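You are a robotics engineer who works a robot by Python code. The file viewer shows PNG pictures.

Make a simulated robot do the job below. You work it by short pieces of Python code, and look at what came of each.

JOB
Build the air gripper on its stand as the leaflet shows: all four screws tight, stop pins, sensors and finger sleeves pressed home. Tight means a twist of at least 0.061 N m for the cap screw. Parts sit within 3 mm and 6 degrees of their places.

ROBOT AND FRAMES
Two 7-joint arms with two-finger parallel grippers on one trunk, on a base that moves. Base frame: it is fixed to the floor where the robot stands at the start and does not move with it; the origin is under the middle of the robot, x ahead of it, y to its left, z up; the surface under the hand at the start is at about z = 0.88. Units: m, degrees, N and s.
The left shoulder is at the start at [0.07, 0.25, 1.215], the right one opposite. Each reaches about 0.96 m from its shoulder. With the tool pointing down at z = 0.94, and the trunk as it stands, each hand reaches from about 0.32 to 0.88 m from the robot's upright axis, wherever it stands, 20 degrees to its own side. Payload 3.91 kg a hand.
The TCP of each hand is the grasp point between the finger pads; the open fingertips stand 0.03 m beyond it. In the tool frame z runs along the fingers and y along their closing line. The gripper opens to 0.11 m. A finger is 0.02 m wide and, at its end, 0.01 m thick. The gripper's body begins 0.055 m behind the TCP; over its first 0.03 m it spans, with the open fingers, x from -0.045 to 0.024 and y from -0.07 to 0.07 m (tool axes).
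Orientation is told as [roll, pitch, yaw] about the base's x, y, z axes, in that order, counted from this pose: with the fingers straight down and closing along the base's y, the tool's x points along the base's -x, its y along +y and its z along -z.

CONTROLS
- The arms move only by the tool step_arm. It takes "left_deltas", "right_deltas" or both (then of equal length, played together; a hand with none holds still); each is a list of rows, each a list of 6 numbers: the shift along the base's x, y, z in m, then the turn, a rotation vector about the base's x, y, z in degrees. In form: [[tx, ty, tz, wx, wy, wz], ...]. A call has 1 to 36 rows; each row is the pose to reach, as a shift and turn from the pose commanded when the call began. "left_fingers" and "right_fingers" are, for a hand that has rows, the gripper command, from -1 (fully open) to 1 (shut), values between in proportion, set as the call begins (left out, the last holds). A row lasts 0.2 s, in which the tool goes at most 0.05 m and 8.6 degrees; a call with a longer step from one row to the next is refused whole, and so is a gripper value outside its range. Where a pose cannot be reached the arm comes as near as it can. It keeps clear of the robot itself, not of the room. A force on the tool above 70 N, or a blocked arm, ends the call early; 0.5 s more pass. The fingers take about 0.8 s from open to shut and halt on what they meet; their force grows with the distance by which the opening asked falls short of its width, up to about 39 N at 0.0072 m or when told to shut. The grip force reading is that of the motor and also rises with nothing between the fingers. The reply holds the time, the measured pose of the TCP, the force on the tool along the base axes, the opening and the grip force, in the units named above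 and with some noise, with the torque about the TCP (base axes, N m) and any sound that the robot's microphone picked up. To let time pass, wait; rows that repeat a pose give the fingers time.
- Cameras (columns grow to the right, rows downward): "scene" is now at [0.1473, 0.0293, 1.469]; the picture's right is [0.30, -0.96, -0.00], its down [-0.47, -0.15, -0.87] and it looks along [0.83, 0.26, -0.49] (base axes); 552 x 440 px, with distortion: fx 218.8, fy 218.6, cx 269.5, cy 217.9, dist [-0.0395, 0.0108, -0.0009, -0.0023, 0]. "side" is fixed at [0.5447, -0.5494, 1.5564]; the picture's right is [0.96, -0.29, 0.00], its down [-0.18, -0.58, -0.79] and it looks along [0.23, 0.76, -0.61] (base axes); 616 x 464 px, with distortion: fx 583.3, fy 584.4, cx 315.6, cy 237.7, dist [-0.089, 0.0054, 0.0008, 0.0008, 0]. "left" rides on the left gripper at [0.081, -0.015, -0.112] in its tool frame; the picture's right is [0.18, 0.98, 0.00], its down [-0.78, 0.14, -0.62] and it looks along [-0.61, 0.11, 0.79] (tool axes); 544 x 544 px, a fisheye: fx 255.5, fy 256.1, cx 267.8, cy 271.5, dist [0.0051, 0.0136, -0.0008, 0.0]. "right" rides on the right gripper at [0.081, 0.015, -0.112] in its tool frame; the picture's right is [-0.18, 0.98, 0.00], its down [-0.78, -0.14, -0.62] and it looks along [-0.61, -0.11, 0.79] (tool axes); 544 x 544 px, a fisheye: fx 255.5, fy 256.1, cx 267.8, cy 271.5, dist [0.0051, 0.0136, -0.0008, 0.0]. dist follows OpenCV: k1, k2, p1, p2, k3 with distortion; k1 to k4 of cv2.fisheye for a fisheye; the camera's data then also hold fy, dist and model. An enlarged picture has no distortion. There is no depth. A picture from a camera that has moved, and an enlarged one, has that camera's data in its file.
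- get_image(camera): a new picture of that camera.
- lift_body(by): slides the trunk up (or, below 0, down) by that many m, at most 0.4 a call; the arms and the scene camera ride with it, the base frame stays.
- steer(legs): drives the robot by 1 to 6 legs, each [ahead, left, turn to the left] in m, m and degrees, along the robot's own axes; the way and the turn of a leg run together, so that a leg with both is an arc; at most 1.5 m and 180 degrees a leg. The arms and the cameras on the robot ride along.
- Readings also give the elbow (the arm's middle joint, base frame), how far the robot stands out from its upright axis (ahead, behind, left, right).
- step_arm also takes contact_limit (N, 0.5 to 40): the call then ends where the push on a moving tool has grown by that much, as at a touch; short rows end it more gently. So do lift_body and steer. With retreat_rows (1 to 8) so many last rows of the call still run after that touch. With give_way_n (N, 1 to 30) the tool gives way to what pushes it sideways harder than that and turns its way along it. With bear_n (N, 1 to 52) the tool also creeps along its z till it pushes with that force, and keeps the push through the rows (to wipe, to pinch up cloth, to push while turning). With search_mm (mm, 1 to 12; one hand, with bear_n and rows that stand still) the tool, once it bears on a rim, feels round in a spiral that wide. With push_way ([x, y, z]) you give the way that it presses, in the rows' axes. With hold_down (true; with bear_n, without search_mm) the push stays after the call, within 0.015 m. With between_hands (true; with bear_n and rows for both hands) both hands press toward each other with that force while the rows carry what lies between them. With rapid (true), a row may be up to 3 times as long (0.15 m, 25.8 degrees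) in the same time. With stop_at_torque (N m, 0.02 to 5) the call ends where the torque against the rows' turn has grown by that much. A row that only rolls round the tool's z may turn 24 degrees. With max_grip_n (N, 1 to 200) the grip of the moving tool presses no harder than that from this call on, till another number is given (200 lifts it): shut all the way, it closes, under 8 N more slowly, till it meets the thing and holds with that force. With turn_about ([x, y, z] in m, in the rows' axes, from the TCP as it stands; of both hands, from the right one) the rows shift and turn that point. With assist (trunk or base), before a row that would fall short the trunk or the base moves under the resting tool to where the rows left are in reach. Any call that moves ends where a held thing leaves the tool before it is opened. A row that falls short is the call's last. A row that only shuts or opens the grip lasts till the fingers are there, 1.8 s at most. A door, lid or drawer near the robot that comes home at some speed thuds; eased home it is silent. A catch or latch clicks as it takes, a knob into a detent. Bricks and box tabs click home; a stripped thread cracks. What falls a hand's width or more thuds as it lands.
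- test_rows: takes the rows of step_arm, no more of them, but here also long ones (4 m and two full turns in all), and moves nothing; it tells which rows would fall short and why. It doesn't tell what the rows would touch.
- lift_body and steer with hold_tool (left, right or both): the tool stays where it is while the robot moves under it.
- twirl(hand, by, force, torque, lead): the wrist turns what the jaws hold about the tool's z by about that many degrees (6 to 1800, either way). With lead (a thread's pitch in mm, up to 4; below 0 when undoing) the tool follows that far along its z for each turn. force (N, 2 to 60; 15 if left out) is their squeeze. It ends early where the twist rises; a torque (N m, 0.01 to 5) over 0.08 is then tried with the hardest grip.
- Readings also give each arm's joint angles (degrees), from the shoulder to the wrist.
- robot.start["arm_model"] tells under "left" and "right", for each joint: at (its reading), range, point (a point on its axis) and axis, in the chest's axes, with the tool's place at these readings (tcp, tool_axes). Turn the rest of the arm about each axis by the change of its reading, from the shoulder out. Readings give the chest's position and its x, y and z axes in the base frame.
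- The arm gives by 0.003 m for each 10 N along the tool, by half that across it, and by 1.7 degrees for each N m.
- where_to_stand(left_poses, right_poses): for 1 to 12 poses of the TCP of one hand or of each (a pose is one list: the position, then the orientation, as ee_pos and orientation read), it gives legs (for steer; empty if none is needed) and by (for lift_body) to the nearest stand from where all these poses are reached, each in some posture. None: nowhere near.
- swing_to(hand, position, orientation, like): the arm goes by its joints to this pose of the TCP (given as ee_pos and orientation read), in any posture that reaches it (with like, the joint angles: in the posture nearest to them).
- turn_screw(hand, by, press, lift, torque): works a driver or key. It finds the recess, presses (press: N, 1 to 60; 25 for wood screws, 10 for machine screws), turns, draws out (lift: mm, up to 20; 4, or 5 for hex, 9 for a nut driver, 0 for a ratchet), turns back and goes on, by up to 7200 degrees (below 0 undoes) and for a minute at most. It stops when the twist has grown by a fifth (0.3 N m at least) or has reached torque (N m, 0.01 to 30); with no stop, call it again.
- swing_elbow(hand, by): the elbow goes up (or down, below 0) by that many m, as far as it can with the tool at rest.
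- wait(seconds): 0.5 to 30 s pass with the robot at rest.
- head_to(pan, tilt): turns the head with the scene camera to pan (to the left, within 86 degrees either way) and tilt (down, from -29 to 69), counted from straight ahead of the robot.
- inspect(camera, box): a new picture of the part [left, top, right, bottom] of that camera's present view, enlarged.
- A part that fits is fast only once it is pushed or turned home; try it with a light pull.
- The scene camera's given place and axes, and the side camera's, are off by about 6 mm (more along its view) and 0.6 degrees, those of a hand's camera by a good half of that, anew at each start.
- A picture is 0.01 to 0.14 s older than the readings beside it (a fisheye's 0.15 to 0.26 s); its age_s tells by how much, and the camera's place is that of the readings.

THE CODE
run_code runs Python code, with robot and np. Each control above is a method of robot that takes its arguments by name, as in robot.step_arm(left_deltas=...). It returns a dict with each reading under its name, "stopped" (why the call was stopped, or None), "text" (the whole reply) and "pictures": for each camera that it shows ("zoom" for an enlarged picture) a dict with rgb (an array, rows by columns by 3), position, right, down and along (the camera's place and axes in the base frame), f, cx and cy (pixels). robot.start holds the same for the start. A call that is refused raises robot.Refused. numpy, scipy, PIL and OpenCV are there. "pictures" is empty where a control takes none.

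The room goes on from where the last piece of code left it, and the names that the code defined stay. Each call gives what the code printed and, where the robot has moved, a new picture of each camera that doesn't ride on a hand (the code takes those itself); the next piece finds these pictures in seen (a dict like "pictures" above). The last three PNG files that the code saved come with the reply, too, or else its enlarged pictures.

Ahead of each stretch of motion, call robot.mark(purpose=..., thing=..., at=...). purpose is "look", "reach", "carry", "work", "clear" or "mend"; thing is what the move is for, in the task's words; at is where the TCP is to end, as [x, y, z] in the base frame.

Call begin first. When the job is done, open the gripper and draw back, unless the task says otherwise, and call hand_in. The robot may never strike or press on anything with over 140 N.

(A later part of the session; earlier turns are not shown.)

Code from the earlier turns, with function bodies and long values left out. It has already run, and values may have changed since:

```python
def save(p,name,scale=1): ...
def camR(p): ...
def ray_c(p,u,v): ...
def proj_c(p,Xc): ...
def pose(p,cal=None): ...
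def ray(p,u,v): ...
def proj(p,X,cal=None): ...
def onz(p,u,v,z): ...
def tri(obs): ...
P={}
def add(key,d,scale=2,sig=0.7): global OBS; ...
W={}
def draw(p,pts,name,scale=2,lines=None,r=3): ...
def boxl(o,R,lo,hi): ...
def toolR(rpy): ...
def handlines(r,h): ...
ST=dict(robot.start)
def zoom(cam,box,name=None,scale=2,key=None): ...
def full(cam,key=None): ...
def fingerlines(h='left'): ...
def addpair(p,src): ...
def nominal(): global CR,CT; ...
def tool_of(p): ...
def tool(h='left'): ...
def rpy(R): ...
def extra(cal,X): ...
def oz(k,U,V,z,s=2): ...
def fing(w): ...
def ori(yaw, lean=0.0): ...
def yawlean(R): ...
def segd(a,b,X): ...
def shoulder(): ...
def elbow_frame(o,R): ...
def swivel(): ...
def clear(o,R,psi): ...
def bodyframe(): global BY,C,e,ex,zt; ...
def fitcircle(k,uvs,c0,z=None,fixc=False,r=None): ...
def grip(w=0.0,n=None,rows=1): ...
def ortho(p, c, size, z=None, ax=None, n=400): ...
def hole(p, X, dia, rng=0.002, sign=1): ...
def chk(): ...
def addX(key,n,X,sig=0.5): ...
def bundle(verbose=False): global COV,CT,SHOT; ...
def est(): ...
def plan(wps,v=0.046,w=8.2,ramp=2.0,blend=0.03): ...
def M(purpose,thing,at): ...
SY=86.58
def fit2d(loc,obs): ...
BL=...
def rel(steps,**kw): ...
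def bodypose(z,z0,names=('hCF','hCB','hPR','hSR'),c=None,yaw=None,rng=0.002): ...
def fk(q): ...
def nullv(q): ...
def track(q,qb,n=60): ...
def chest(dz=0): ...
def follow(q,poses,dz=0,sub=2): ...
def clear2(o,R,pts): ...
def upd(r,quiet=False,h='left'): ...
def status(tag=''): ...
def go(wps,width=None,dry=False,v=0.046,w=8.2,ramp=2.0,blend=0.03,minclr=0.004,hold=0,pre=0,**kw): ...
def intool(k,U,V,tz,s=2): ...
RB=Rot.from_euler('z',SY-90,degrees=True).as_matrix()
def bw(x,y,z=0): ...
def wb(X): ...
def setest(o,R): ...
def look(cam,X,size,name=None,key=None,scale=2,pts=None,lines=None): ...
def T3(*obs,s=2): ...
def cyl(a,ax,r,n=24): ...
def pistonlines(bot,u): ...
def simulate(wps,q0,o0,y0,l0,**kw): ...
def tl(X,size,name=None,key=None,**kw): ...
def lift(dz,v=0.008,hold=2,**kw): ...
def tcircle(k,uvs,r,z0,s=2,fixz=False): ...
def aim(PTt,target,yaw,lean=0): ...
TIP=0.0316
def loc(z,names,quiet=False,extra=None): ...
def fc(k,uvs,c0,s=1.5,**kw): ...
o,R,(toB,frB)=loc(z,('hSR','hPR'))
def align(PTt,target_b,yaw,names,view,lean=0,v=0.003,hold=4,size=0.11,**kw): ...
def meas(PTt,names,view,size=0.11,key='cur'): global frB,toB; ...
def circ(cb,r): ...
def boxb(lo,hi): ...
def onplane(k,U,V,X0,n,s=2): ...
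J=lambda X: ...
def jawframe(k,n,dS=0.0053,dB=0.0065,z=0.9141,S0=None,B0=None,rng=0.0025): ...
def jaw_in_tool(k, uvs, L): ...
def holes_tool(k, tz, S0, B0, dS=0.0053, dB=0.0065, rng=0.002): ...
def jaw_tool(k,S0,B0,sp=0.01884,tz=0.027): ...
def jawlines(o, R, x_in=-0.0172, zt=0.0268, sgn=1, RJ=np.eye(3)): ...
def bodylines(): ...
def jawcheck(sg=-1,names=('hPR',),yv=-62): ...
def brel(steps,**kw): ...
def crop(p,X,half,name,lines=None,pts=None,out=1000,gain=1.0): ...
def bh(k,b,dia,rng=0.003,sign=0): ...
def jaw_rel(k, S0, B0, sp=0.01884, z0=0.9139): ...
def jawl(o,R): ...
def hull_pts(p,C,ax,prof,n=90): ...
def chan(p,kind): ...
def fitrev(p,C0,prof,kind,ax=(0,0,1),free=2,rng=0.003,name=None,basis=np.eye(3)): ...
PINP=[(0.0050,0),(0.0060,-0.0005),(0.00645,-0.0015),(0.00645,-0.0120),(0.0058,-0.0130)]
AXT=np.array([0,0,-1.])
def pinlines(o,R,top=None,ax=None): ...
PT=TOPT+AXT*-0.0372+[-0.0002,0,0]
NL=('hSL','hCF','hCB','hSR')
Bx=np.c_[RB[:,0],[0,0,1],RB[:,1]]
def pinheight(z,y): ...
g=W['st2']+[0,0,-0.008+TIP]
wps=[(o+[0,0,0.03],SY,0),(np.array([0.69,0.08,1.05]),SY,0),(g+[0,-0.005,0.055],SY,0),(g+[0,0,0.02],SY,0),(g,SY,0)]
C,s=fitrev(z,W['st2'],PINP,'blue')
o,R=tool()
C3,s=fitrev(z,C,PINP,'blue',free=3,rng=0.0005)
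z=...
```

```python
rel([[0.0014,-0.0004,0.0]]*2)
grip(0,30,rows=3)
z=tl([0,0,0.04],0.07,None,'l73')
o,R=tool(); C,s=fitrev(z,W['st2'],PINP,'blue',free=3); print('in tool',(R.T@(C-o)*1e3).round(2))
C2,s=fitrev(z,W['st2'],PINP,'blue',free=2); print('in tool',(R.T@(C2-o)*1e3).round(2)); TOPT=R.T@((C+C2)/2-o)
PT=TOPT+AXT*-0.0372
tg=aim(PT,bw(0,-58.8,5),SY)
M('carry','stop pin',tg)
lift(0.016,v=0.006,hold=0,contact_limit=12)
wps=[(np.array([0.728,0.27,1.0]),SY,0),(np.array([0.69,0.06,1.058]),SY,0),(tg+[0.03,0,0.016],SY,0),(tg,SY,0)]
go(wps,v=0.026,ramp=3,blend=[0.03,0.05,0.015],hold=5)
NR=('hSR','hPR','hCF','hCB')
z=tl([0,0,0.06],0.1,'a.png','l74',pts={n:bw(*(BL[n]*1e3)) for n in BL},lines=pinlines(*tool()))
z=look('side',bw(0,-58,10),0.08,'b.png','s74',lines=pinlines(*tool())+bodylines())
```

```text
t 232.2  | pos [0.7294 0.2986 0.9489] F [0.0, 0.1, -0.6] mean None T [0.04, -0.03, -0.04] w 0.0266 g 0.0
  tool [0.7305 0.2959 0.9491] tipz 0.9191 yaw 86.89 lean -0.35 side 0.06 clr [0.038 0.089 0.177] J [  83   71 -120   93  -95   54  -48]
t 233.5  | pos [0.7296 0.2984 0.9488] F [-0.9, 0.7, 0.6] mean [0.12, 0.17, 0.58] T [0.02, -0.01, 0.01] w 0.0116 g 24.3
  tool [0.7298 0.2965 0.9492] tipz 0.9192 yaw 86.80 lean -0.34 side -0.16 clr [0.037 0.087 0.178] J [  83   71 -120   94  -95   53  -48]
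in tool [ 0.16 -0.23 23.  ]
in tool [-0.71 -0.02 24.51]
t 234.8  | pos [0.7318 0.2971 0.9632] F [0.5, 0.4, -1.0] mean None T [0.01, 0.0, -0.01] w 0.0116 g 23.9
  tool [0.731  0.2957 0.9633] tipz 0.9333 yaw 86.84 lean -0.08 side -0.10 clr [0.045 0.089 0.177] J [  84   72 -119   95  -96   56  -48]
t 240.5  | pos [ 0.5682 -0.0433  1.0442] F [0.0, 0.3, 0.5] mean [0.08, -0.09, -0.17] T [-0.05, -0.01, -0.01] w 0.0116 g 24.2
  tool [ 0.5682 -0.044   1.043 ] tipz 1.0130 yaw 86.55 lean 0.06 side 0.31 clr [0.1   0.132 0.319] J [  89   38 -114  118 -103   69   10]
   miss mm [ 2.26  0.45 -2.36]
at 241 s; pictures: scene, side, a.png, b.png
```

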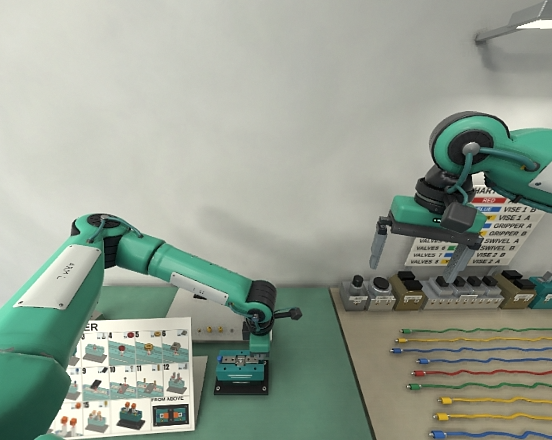

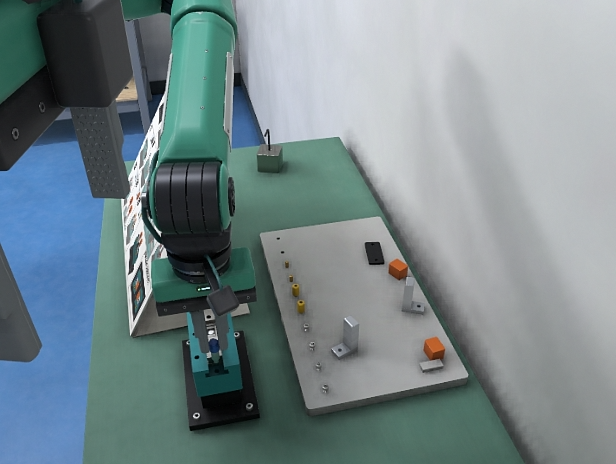

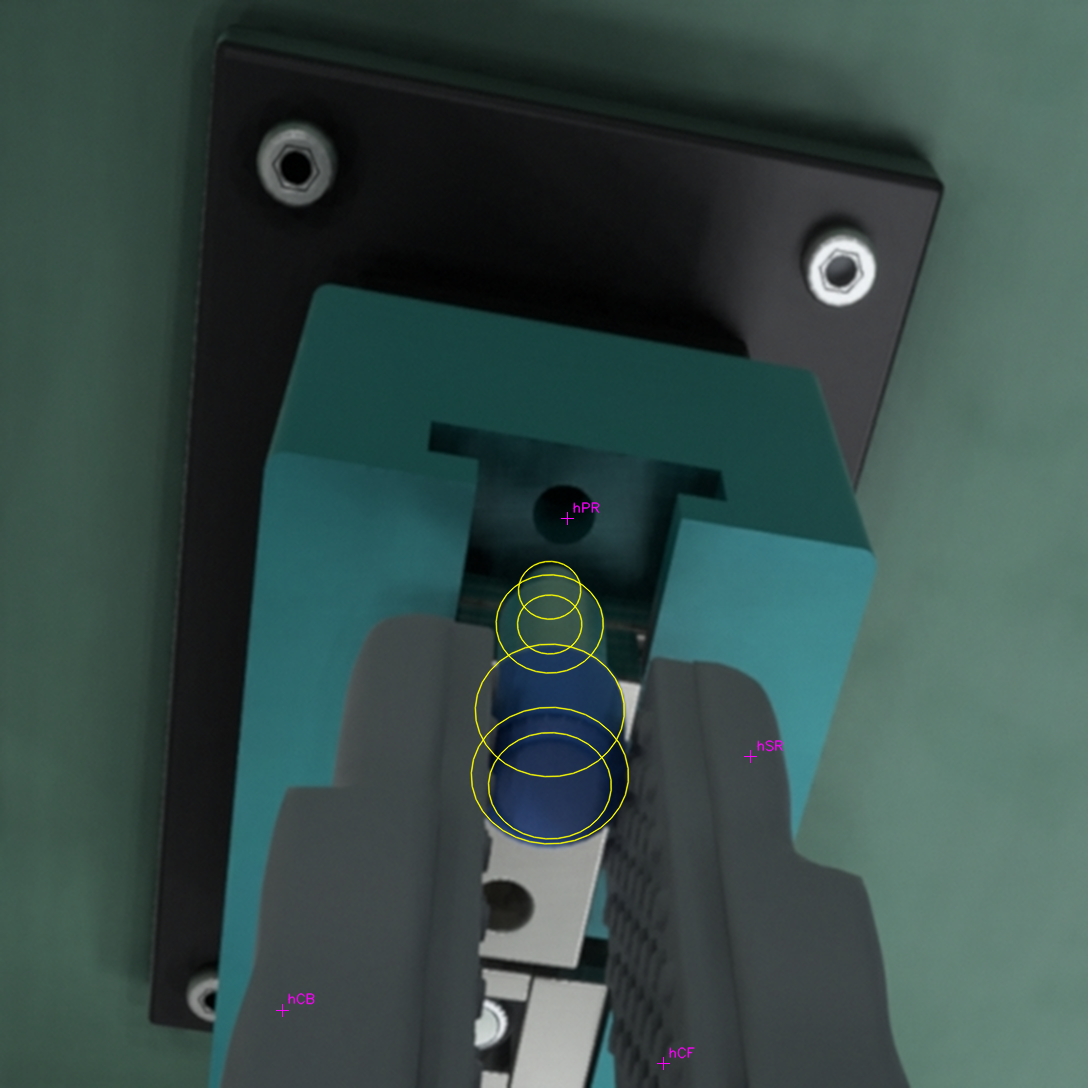

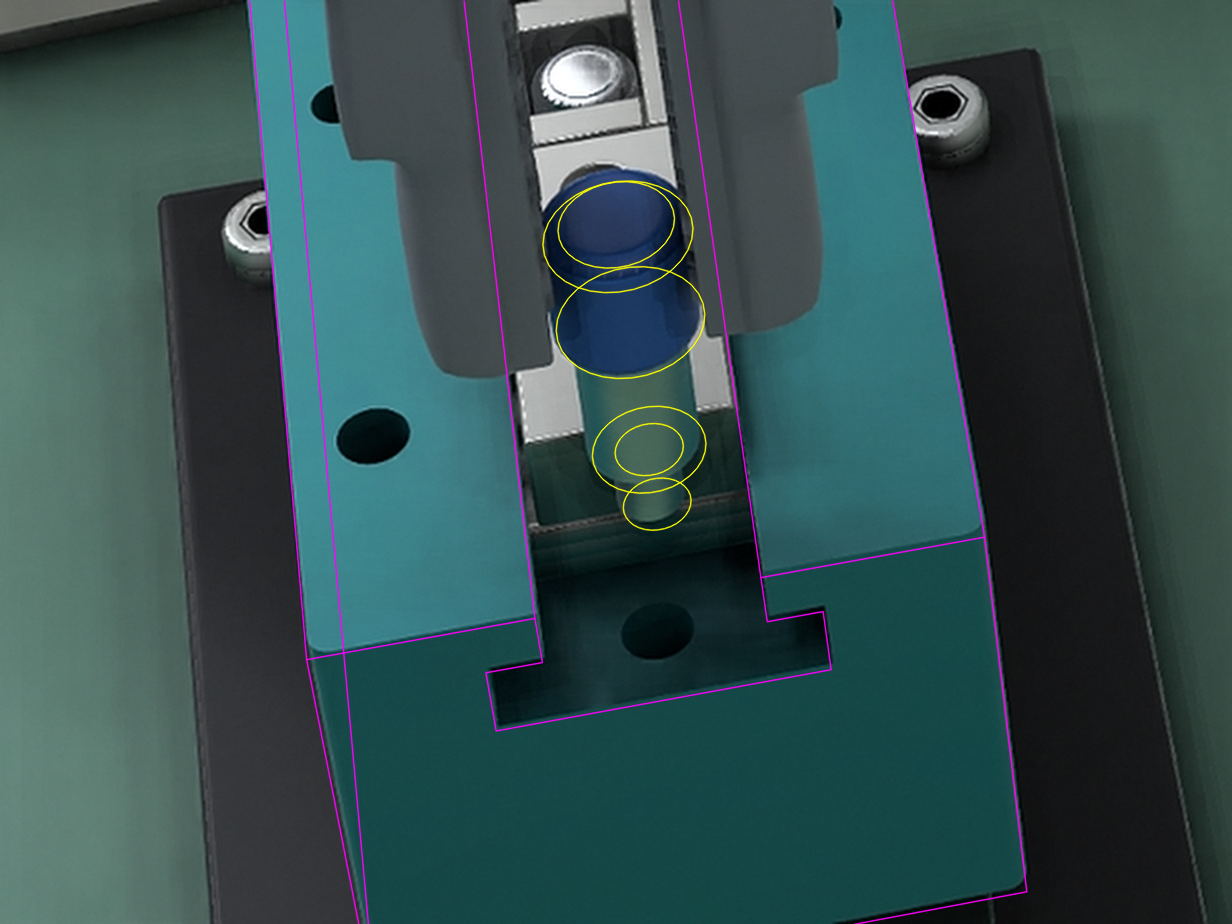

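```python
b=meas(PT,('hPR',),(0,-58,-5),size=0.07)
M('carry','stop pin',aim(PT,bw(0,-58.3,-11.5),SY))
b=align(PT,(0,-58.5,-11.0),SY,('hPR',),(0,-58,-5),v=0.005,hold=5,size=0.07,contact_limit=4)
print(ST['left_mean force'])
z=tl([0,0,0.055],0.05,'a.png','l75',lines=pinlines(*tool()))
z=look('side',bw(0,-58,0),0.06,'b.png','s75',lines=pinlines(*tool())+bodylines())
```

```text
loc: n 1 seen off [ 0.33 -0.48  0.3   0.03] res 0.00 | tips in body [  1.55 -58.    31.7 ] yaw 86.52 lean 0.06
   PART at [  1.51 -57.69   2.35]
t 242.7  | pos [ 0.5645 -0.0435  1.0291] F [-0.6, -0.3, 0.9] mean [-0.32, 0.27, -0.09] T [0.03, -0.01, 0.04] w 0.0113 g 23.8
  tool [ 0.5661 -0.045   1.0289] tipz 0.9989 yaw 86.58 lean 0.10 side -0.18 clr [0.09  0.133 0.322] J [  88   37 -114  118 -105   68   11]
   miss mm [ 0.07 -0.83 -0.43]
  skip hPR 6.13 2.3
Traceback (most recent call last):
  File "code127", line 3, in <module>
    b=align(PT,(0,-58.5,-11.0),SY,('hPR',),(0,-58,-5),v=0.005,hold=5,size=0.07,contact_limit=4)
  File "code72", line 4, in align
    return meas(PTt,names,view,size)
  File "code72", line 6, in meas
    z=look('left',bw(*view),size,None,key); o,R,fs=loc(z,names); b=wb(o+R@np.array(PTt)); print('   PART at',b.round(2))
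                                                   ~~~^^^^^^^^^
  File "code69", line 16, in loc
    if not quiet: print('loc: n',len(ob),'seen off',x.round(2),'res %.2f'%(np.abs(q.fun[:-4]).max()*0.06),'| tips in body',wb(o2+TIP*R2[:,2]).round(2),'yaw %.2f lean %.2f'%yawlean(R2))
                                                                           ~~~~~~~~~~~~~~~~~~~~~~^^
ValueError: zero-size array to reduction operation maximum which has no identity
at 243 s; pictures: scene, side, 706_zoom.png, 710_zoom.png
```

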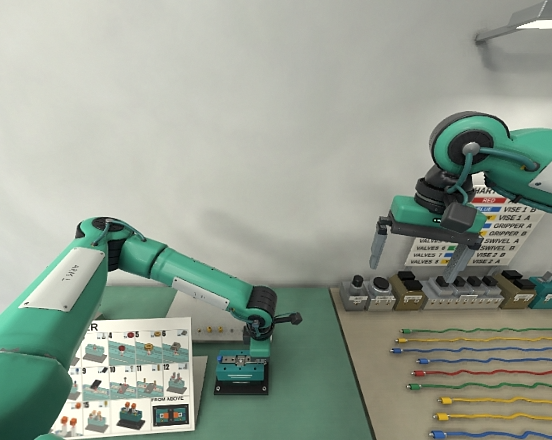

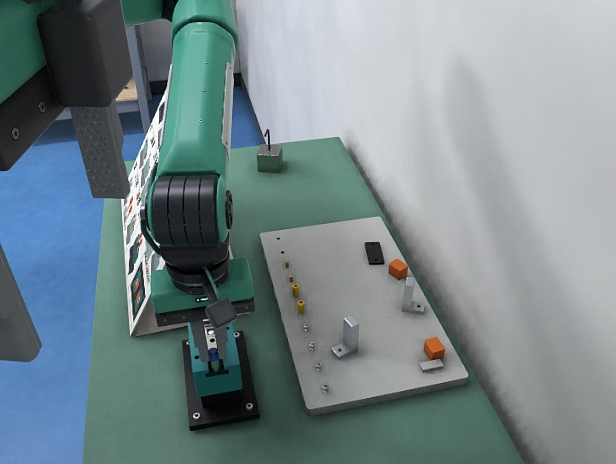

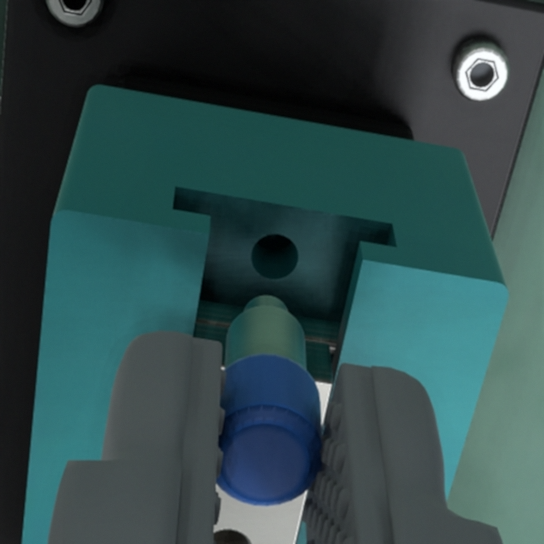

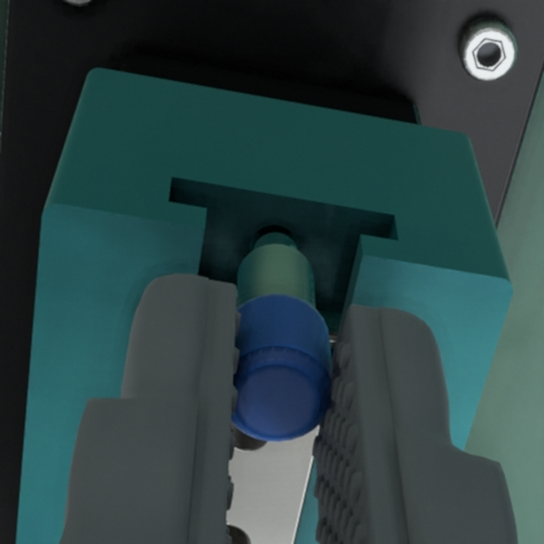

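```python
o,R=tool(); print(wb(o+R@PT))
z=tl([0,0,0.058],0.045,None,'l75'); f=crop(z,o+R@PT,120,'a.png',lines=pinlines(o,R)+[(cyl(bw(0,-58.3,-14),[0,0,1],0.00325),(255,0,255))],gain=1.8)
z=look('side',bw(0,-58,-8),0.05,None,'s75'); f=crop(z,o+R@PT,150,'b.png',lines=pinlines(o,R)+[(cyl(bw(0,-58.3,-14),[0,0,1],0.00325),(255,0,255))],gain=1.8)
```

```text
[  0.3033 -59.2085 -11.4247]
at 243 s; pictures: a.png, b.png
```

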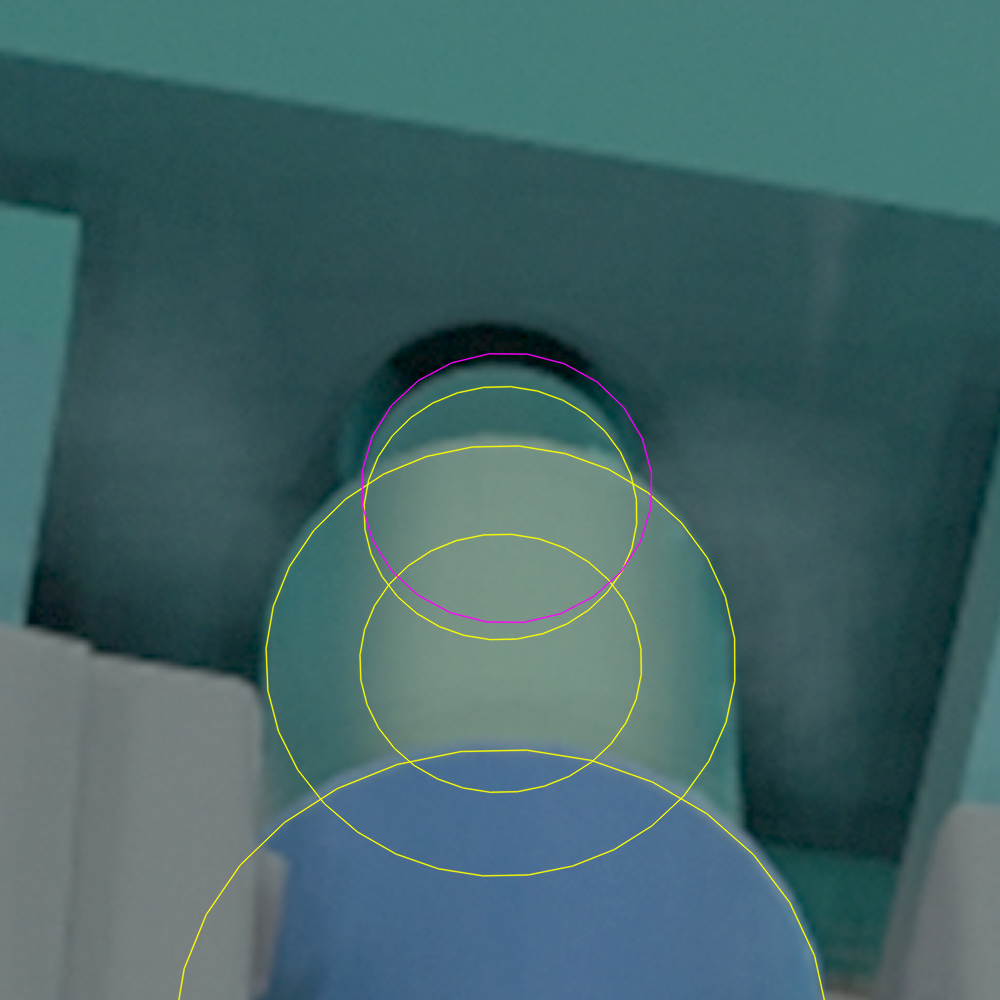

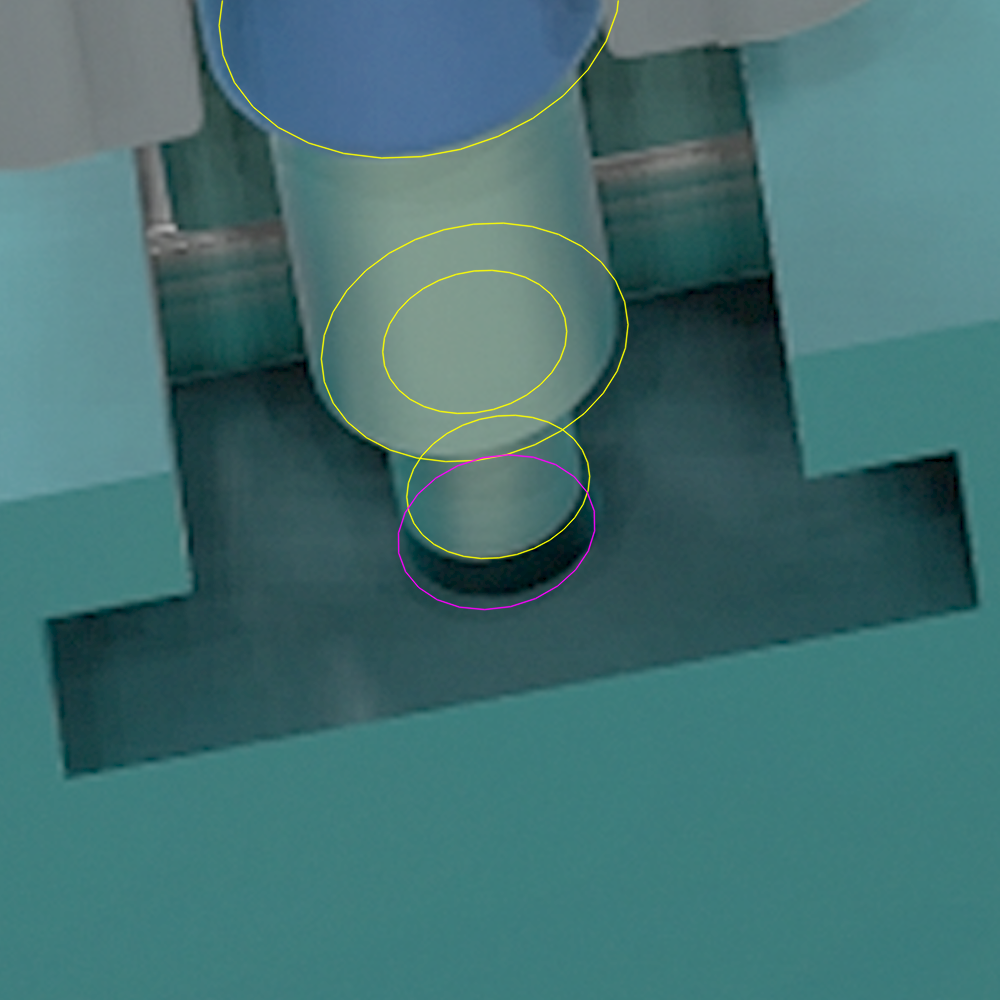

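```python
M('work','stop pin',aim(PT,bw(0,-58.3,-22),SY))
r=brel([[0.1,0.5,-0.4],[0.1,0.8,-1.2],[0.1,0.8,-2.0]],contact_limit=4)
r=rel([[0,0,0]]*7,bear_n=18)
o,R=tool(); print(wb(o+R@PT))
z=look('side',bw(0,-58,0),0.06,'b.png','s76',lines=pinlines(o,R)+bodylines())
if 'snap' in r['text']:
    r=rel([[0,0,0]]*6,bear_n=3,push_way=[0,0,1])
    z=look('side',bw(0,-58,0),0.06,'a.png','s77')
```

```text
t 243.6  | pos [ 0.5657 -0.0429  1.0291] F [0.2, -0.9, -0.2] mean None T [-0.01, 0.0, -0.02] w 0.0113 g 23.4
  tool [ 0.5662 -0.043   1.0298] tipz 0.9998 yaw 86.46 lean -0.03 side -0.20 clr [0.09  0.13  0.322] J [  88   37 -114  118 -105   68   11]
t 245.3  | pos [ 0.5659 -0.0431  1.0181] F [0.2, -0.3, 12.6] mean [-0.39, 0.3, 9.47] T [0.0, 0.04, 0.01] w 0.0118 g 24.2
   > heard: snap
  tool [ 0.5673 -0.0446  1.0168] tipz 0.9868 yaw 86.41 lean 0.05 side -0.28 clr [0.08  0.131 0.321] J [  86   37 -115  117 -106   68   10]
[  1.6163 -58.8009 -23.5341]
t 246.7  | pos [ 0.5651 -0.0433  1.0186] F [-0.6, -1.8, -5.3] mean [-0.07, -1.71, -3.31] T [-0.13, 0.0, -0.04] w 0.0117 g 24.0
  tool [ 0.5676 -0.0442  1.0195] tipz 0.9895 yaw 86.56 lean 0.02 side -0.10 clr [0.082 0.131 0.32 ] J [  86   37 -114  117 -106   68   11]
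at 247 s; pictures: scene, side, b.png, a.png
```

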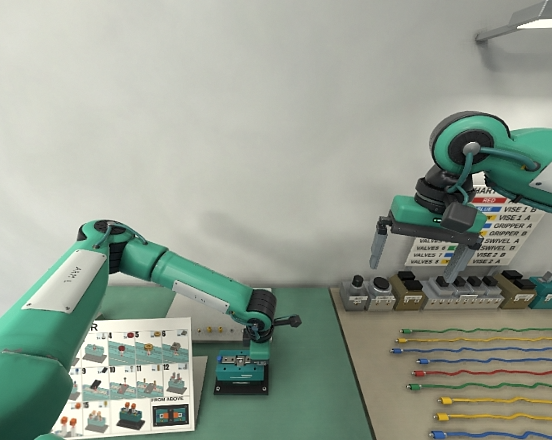

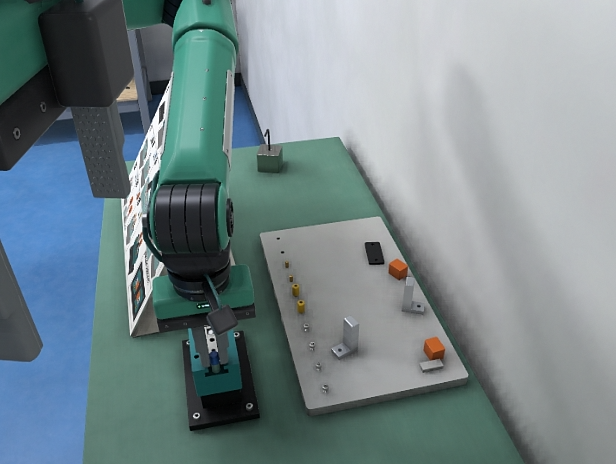

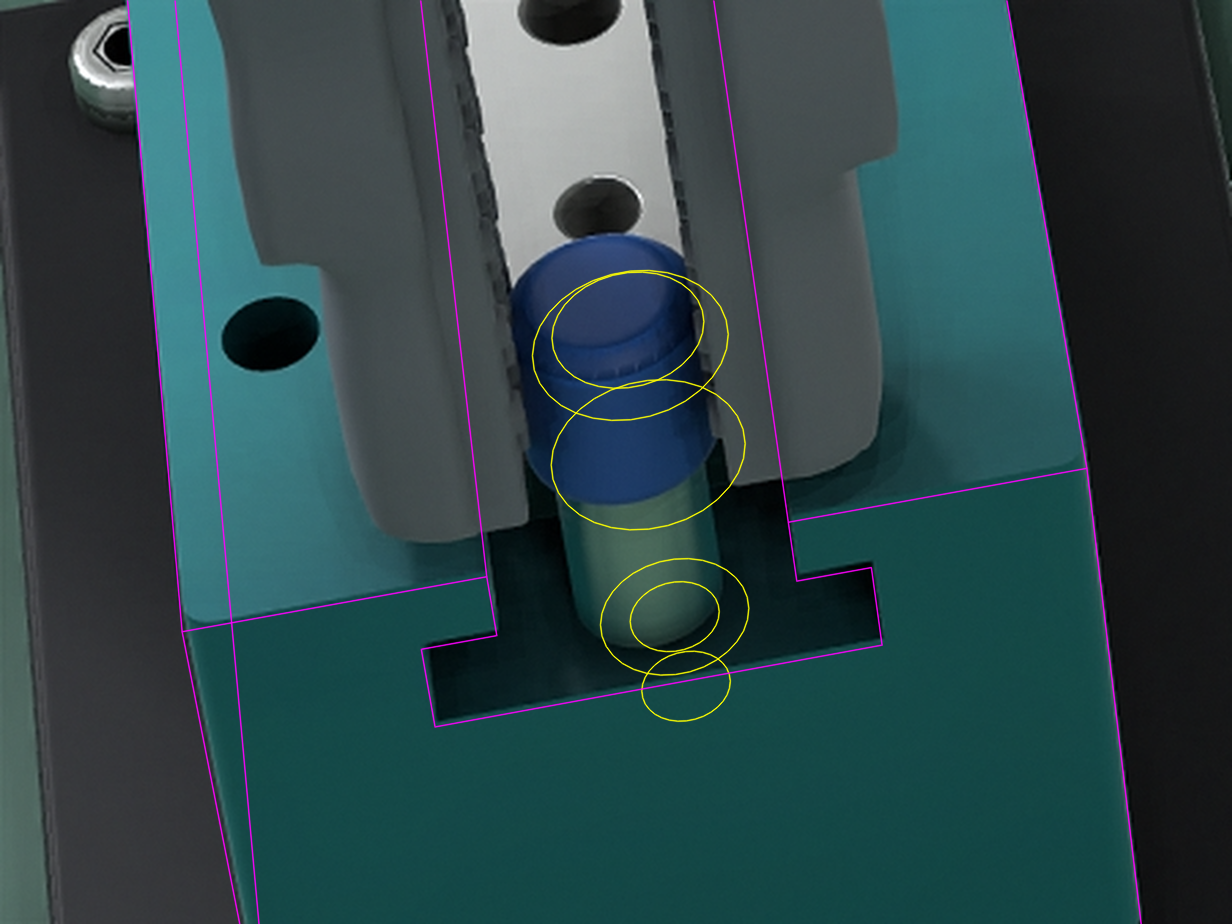

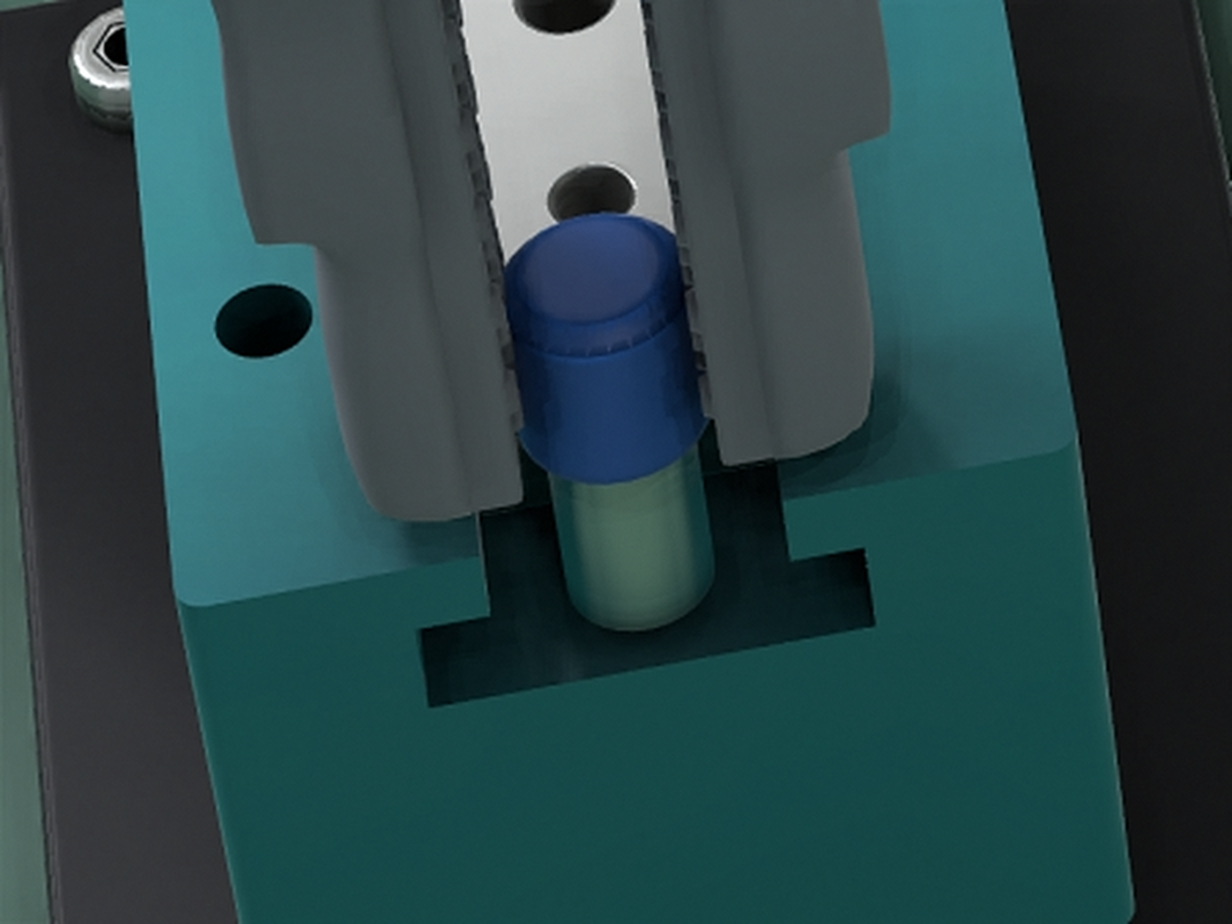

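```python
r=brel([[0,-0.2,-0.9],[0,-0.3,-1.6],[0,-0.3,-1.6]])
Cc=(W['covR']+W['covL'])/2
z=look('side',Cc,0.09,'a.png','s78',pts={'R':W['covR'],'L':W['covL']})
z=look('right',Cc,0.1,'b.png','r78',pts={'R':W['covR'],'L':W['covL']})
z=look('scene',Cc,0.1,'c.png','c78',pts={'R':W['covR'],'L':W['covL']})
```

```text
t 247.4  | pos [ 0.5652 -0.0433  1.0176] F [0.2, 0.1, -2.0] mean None T [0.02, 0.05, -0.02] w 0.0117 g 24.0
  tool [ 0.5656 -0.0447  1.0175] tipz 0.9875 yaw 86.53 lean 0.17 side 0.00 clr [0.08  0.132 0.322] J [  86   37 -114  117 -106   68   11]
at 247 s; pictures: scene, side, a.png, b.png, c.png
```

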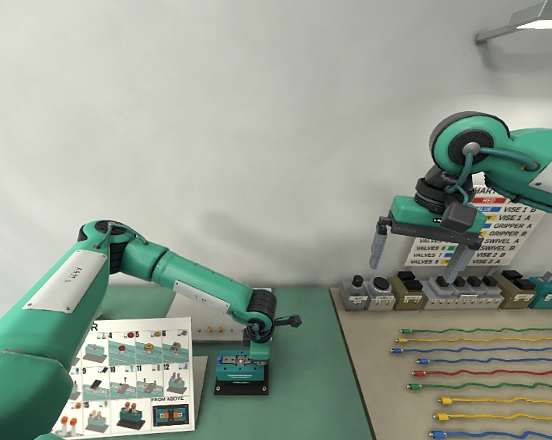

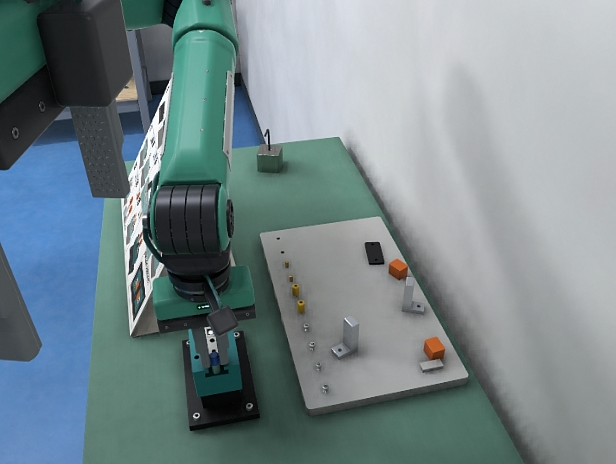

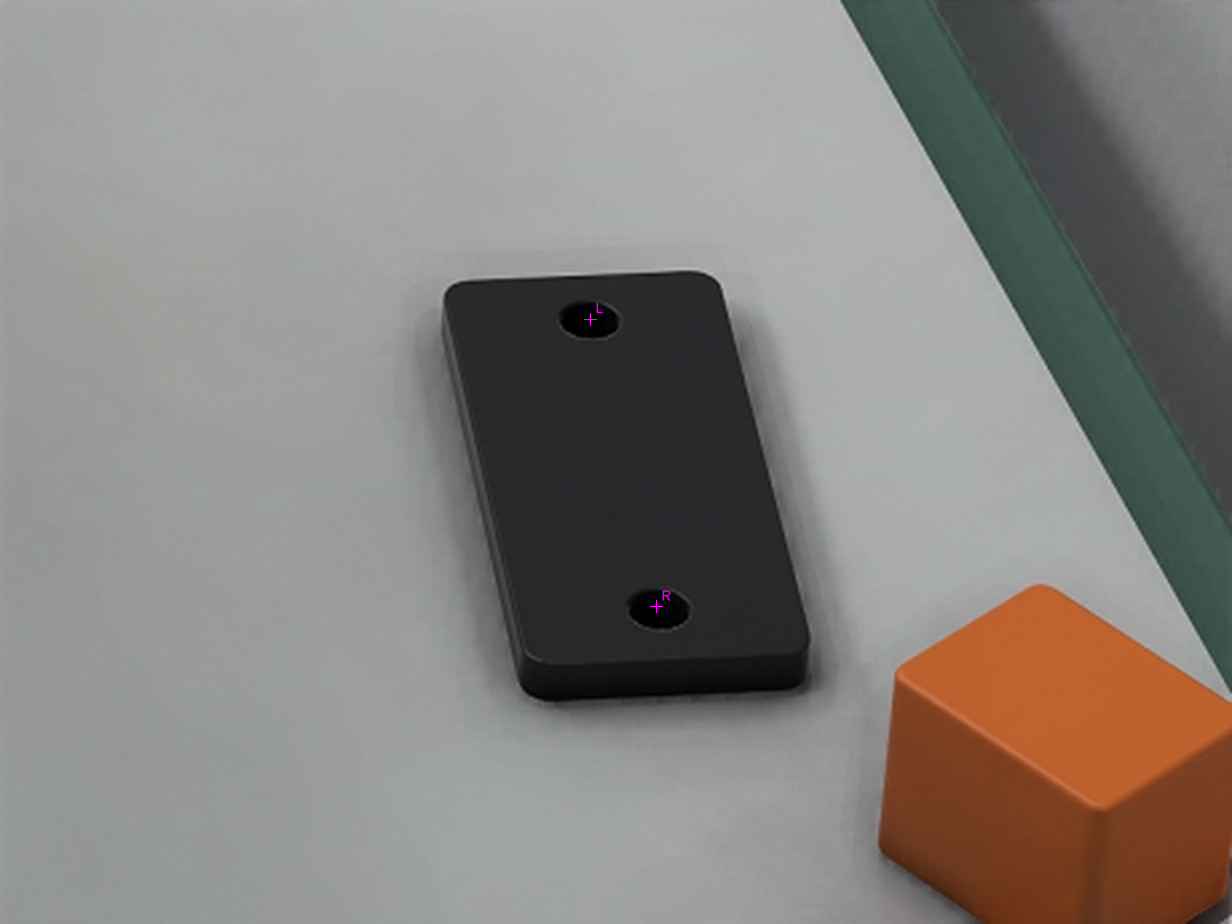

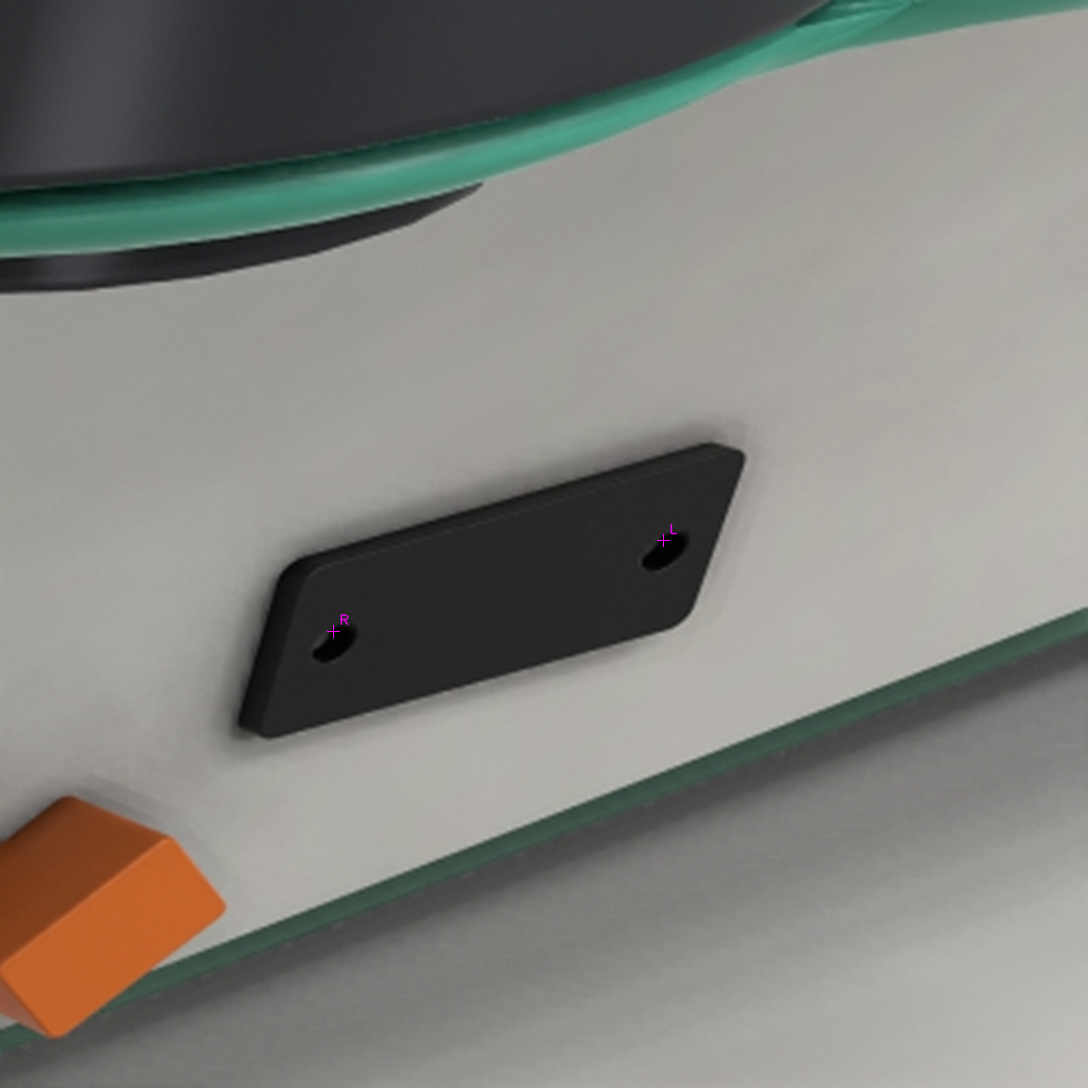

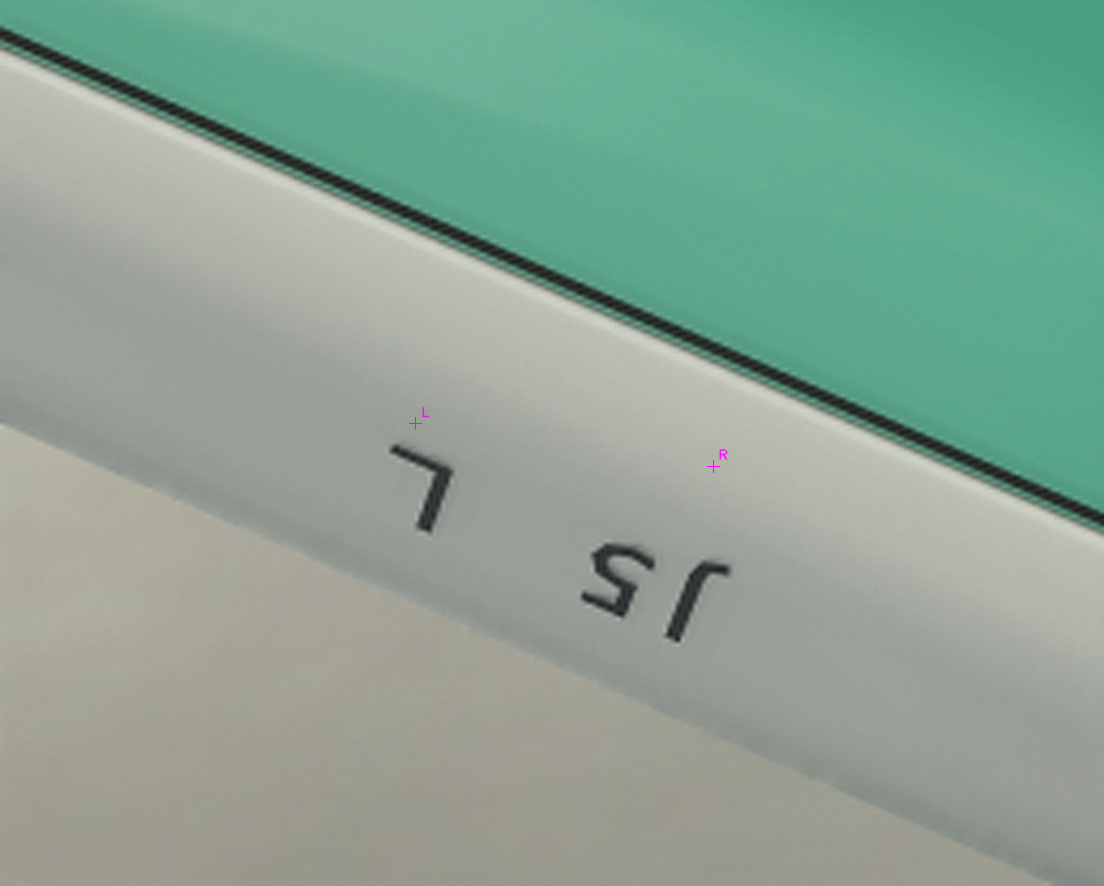

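```python
k='s78'; zc=0.8998
hR=oz(k,659,608,zc); hL=oz(k,590,320,zc); ax=(hL-hR)/np.linalg.norm(hL-hR); nx=np.array([ax[1],-ax[0],0]); Cc=(hR+hL)/2
print(hR,hL,np.linalg.norm(hL-hR),np.degrees(np.arctan2(ax[1],ax[0])))
print('ends',(oz(k,665,658,zc)-Cc)@ax,(oz(k,585,274,zc)-Cc)@ax,'sides',(oz(k,484,470,zc)-Cc)@nx,(oz(k,767,470,zc)-Cc)@nx, 'thick',onplane(k,665,693,oz(k,665,658,zc),ax)[2]-zc)
YC=np.degrees(np.arctan2(ax[1],ax[0]))-90
o,R=tool()
M('clear','stop pin',o+[0,0,0.03])
grip(0.026,200)
g=np.r_[Cc[:2],0.8955+0.004+TIP]
M('reach','cover',g)
wps=[(o+[0,0,0.03],SY,0),(np.array([0.72,0.02,1.04]),60,0),(g+[-0.01,-0.01,0.06],YC+3,0),(g+[0,0,0.02],YC,0),(g,YC,0)]
go(wps,blend=[0.015,0.05,0.03,0.005],ramp=3,dry=True)
```

```text
[0.8799 0.1803 0.8998] [0.8898 0.2239 0.8998] 0.04478049966042311 77.21207737067647
ends -0.02982384681600238 0.02978847579462124 sides -0.013770504915665711 0.013686186373838241 thick -0.0043626212078079485
t 248.0  | pos [ 0.5653 -0.0438  1.0179] F [-0.1, -0.2, -0.2] mean [-0.26, -0.07, -0.28] T [0.02, -0.01, 0.02] w 0.0258 g 0.0
  tool [ 0.566  -0.0452  1.0181] tipz 0.9881 yaw 86.58 lean 0.13 side -0.15 clr [0.081 0.132 0.322] J [  86   37 -114  117 -106   68   11]
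rows 17 min clr arm/hand/wall [0.086 0.088 0.031] reach 0.695 joint margin [79. 60. 32. 26. 59. 45. 10.]
every row is in reach
at 248 s; pictures: scene, side
```

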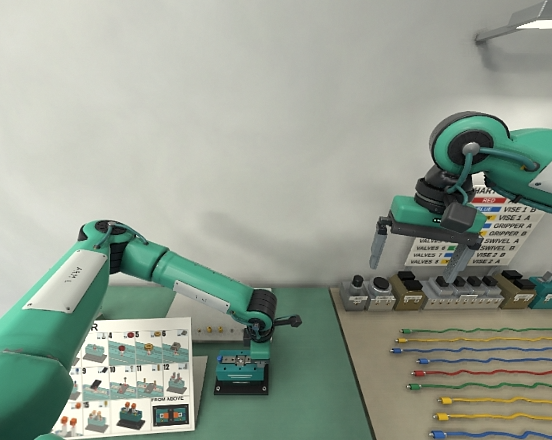

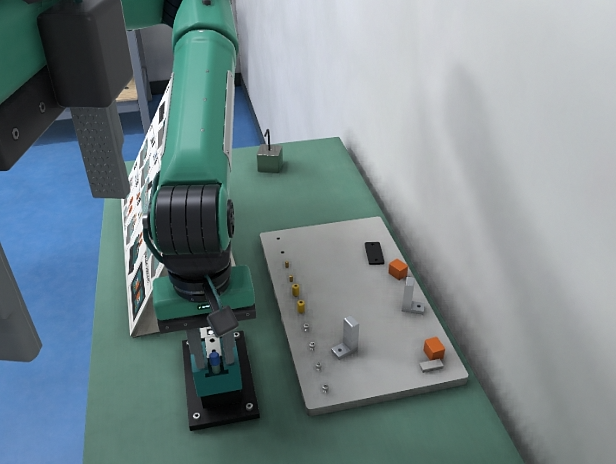

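```python
go(wps,width=0.071,blend=[0.015,0.05,0.03,0.005],ramp=3,hold=5)
z=tl([0,0,0.033],0.11,'a.png','l79',lines=fingerlines())
def cover_rel(k,hR,hL,sp=0.0448,z0=0.8998):
    a,da,s1=hole(P[k],np.r_[hR[:2],z0],0.0058,0.003,sign=0); b,db,s2=hole(P[k],np.r_[hL[:2],z0],0.0058,0.003,sign=0)
    c=pose(P[k])[0]; s=sp/np.linalg.norm(a-b); print('d',round(da*1e3,2),round(db*1e3,2),'scores',round(s1,1),round(s2,1),'scale',round(s,4),'dir %.2f'%np.degrees(np.arctan2((b-a)[1],(b-a)[0])))
    a=c+(a-c)*s; b=c+(b-c)*s; o,R=tool_of(P[k]); t=o+TIP*R[:,2]; print('centre - tips',(((a+b)/2-t)*1e3).round(2)); return a,b
a,b=cover_rel('l79',hR,hL)
z=look('side',Cc,0.1,'b.png','s79',lines=fingerlines())
z=look('side',bw(0,0,0),0.14,'c.png','s79b',lines=bodylines())
```

```text
rows 17 min clr arm/hand/wall [0.086 0.088 0.031] reach 0.695 joint margin [79. 60. 32. 26. 59. 45. 10.]
t 253.3  | pos [0.8852 0.2033 0.9314] F [-0.2, -0.4, 0.4] mean [-0.15, 0.37, 0.07] T [0.02, -0.02, -0.02] w 0.071 g 0.0
  tool [0.8844 0.2039 0.9302] tipz 0.9002 yaw -12.47 lean -0.06 side -0.20 clr [0.085 0.182 0.031] J [  75   46 -109   57  -82   59 -161]
   miss mm [-0.4   1.82 -0.91]
d 6.04 5.71 scores 3.3 3.5 scale 1.0008 dir 77.08
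centre - tips [-0.1  -0.69  1.1 ]
at 253 s; pictures: scene, side, a.png, b.png, c.png
```

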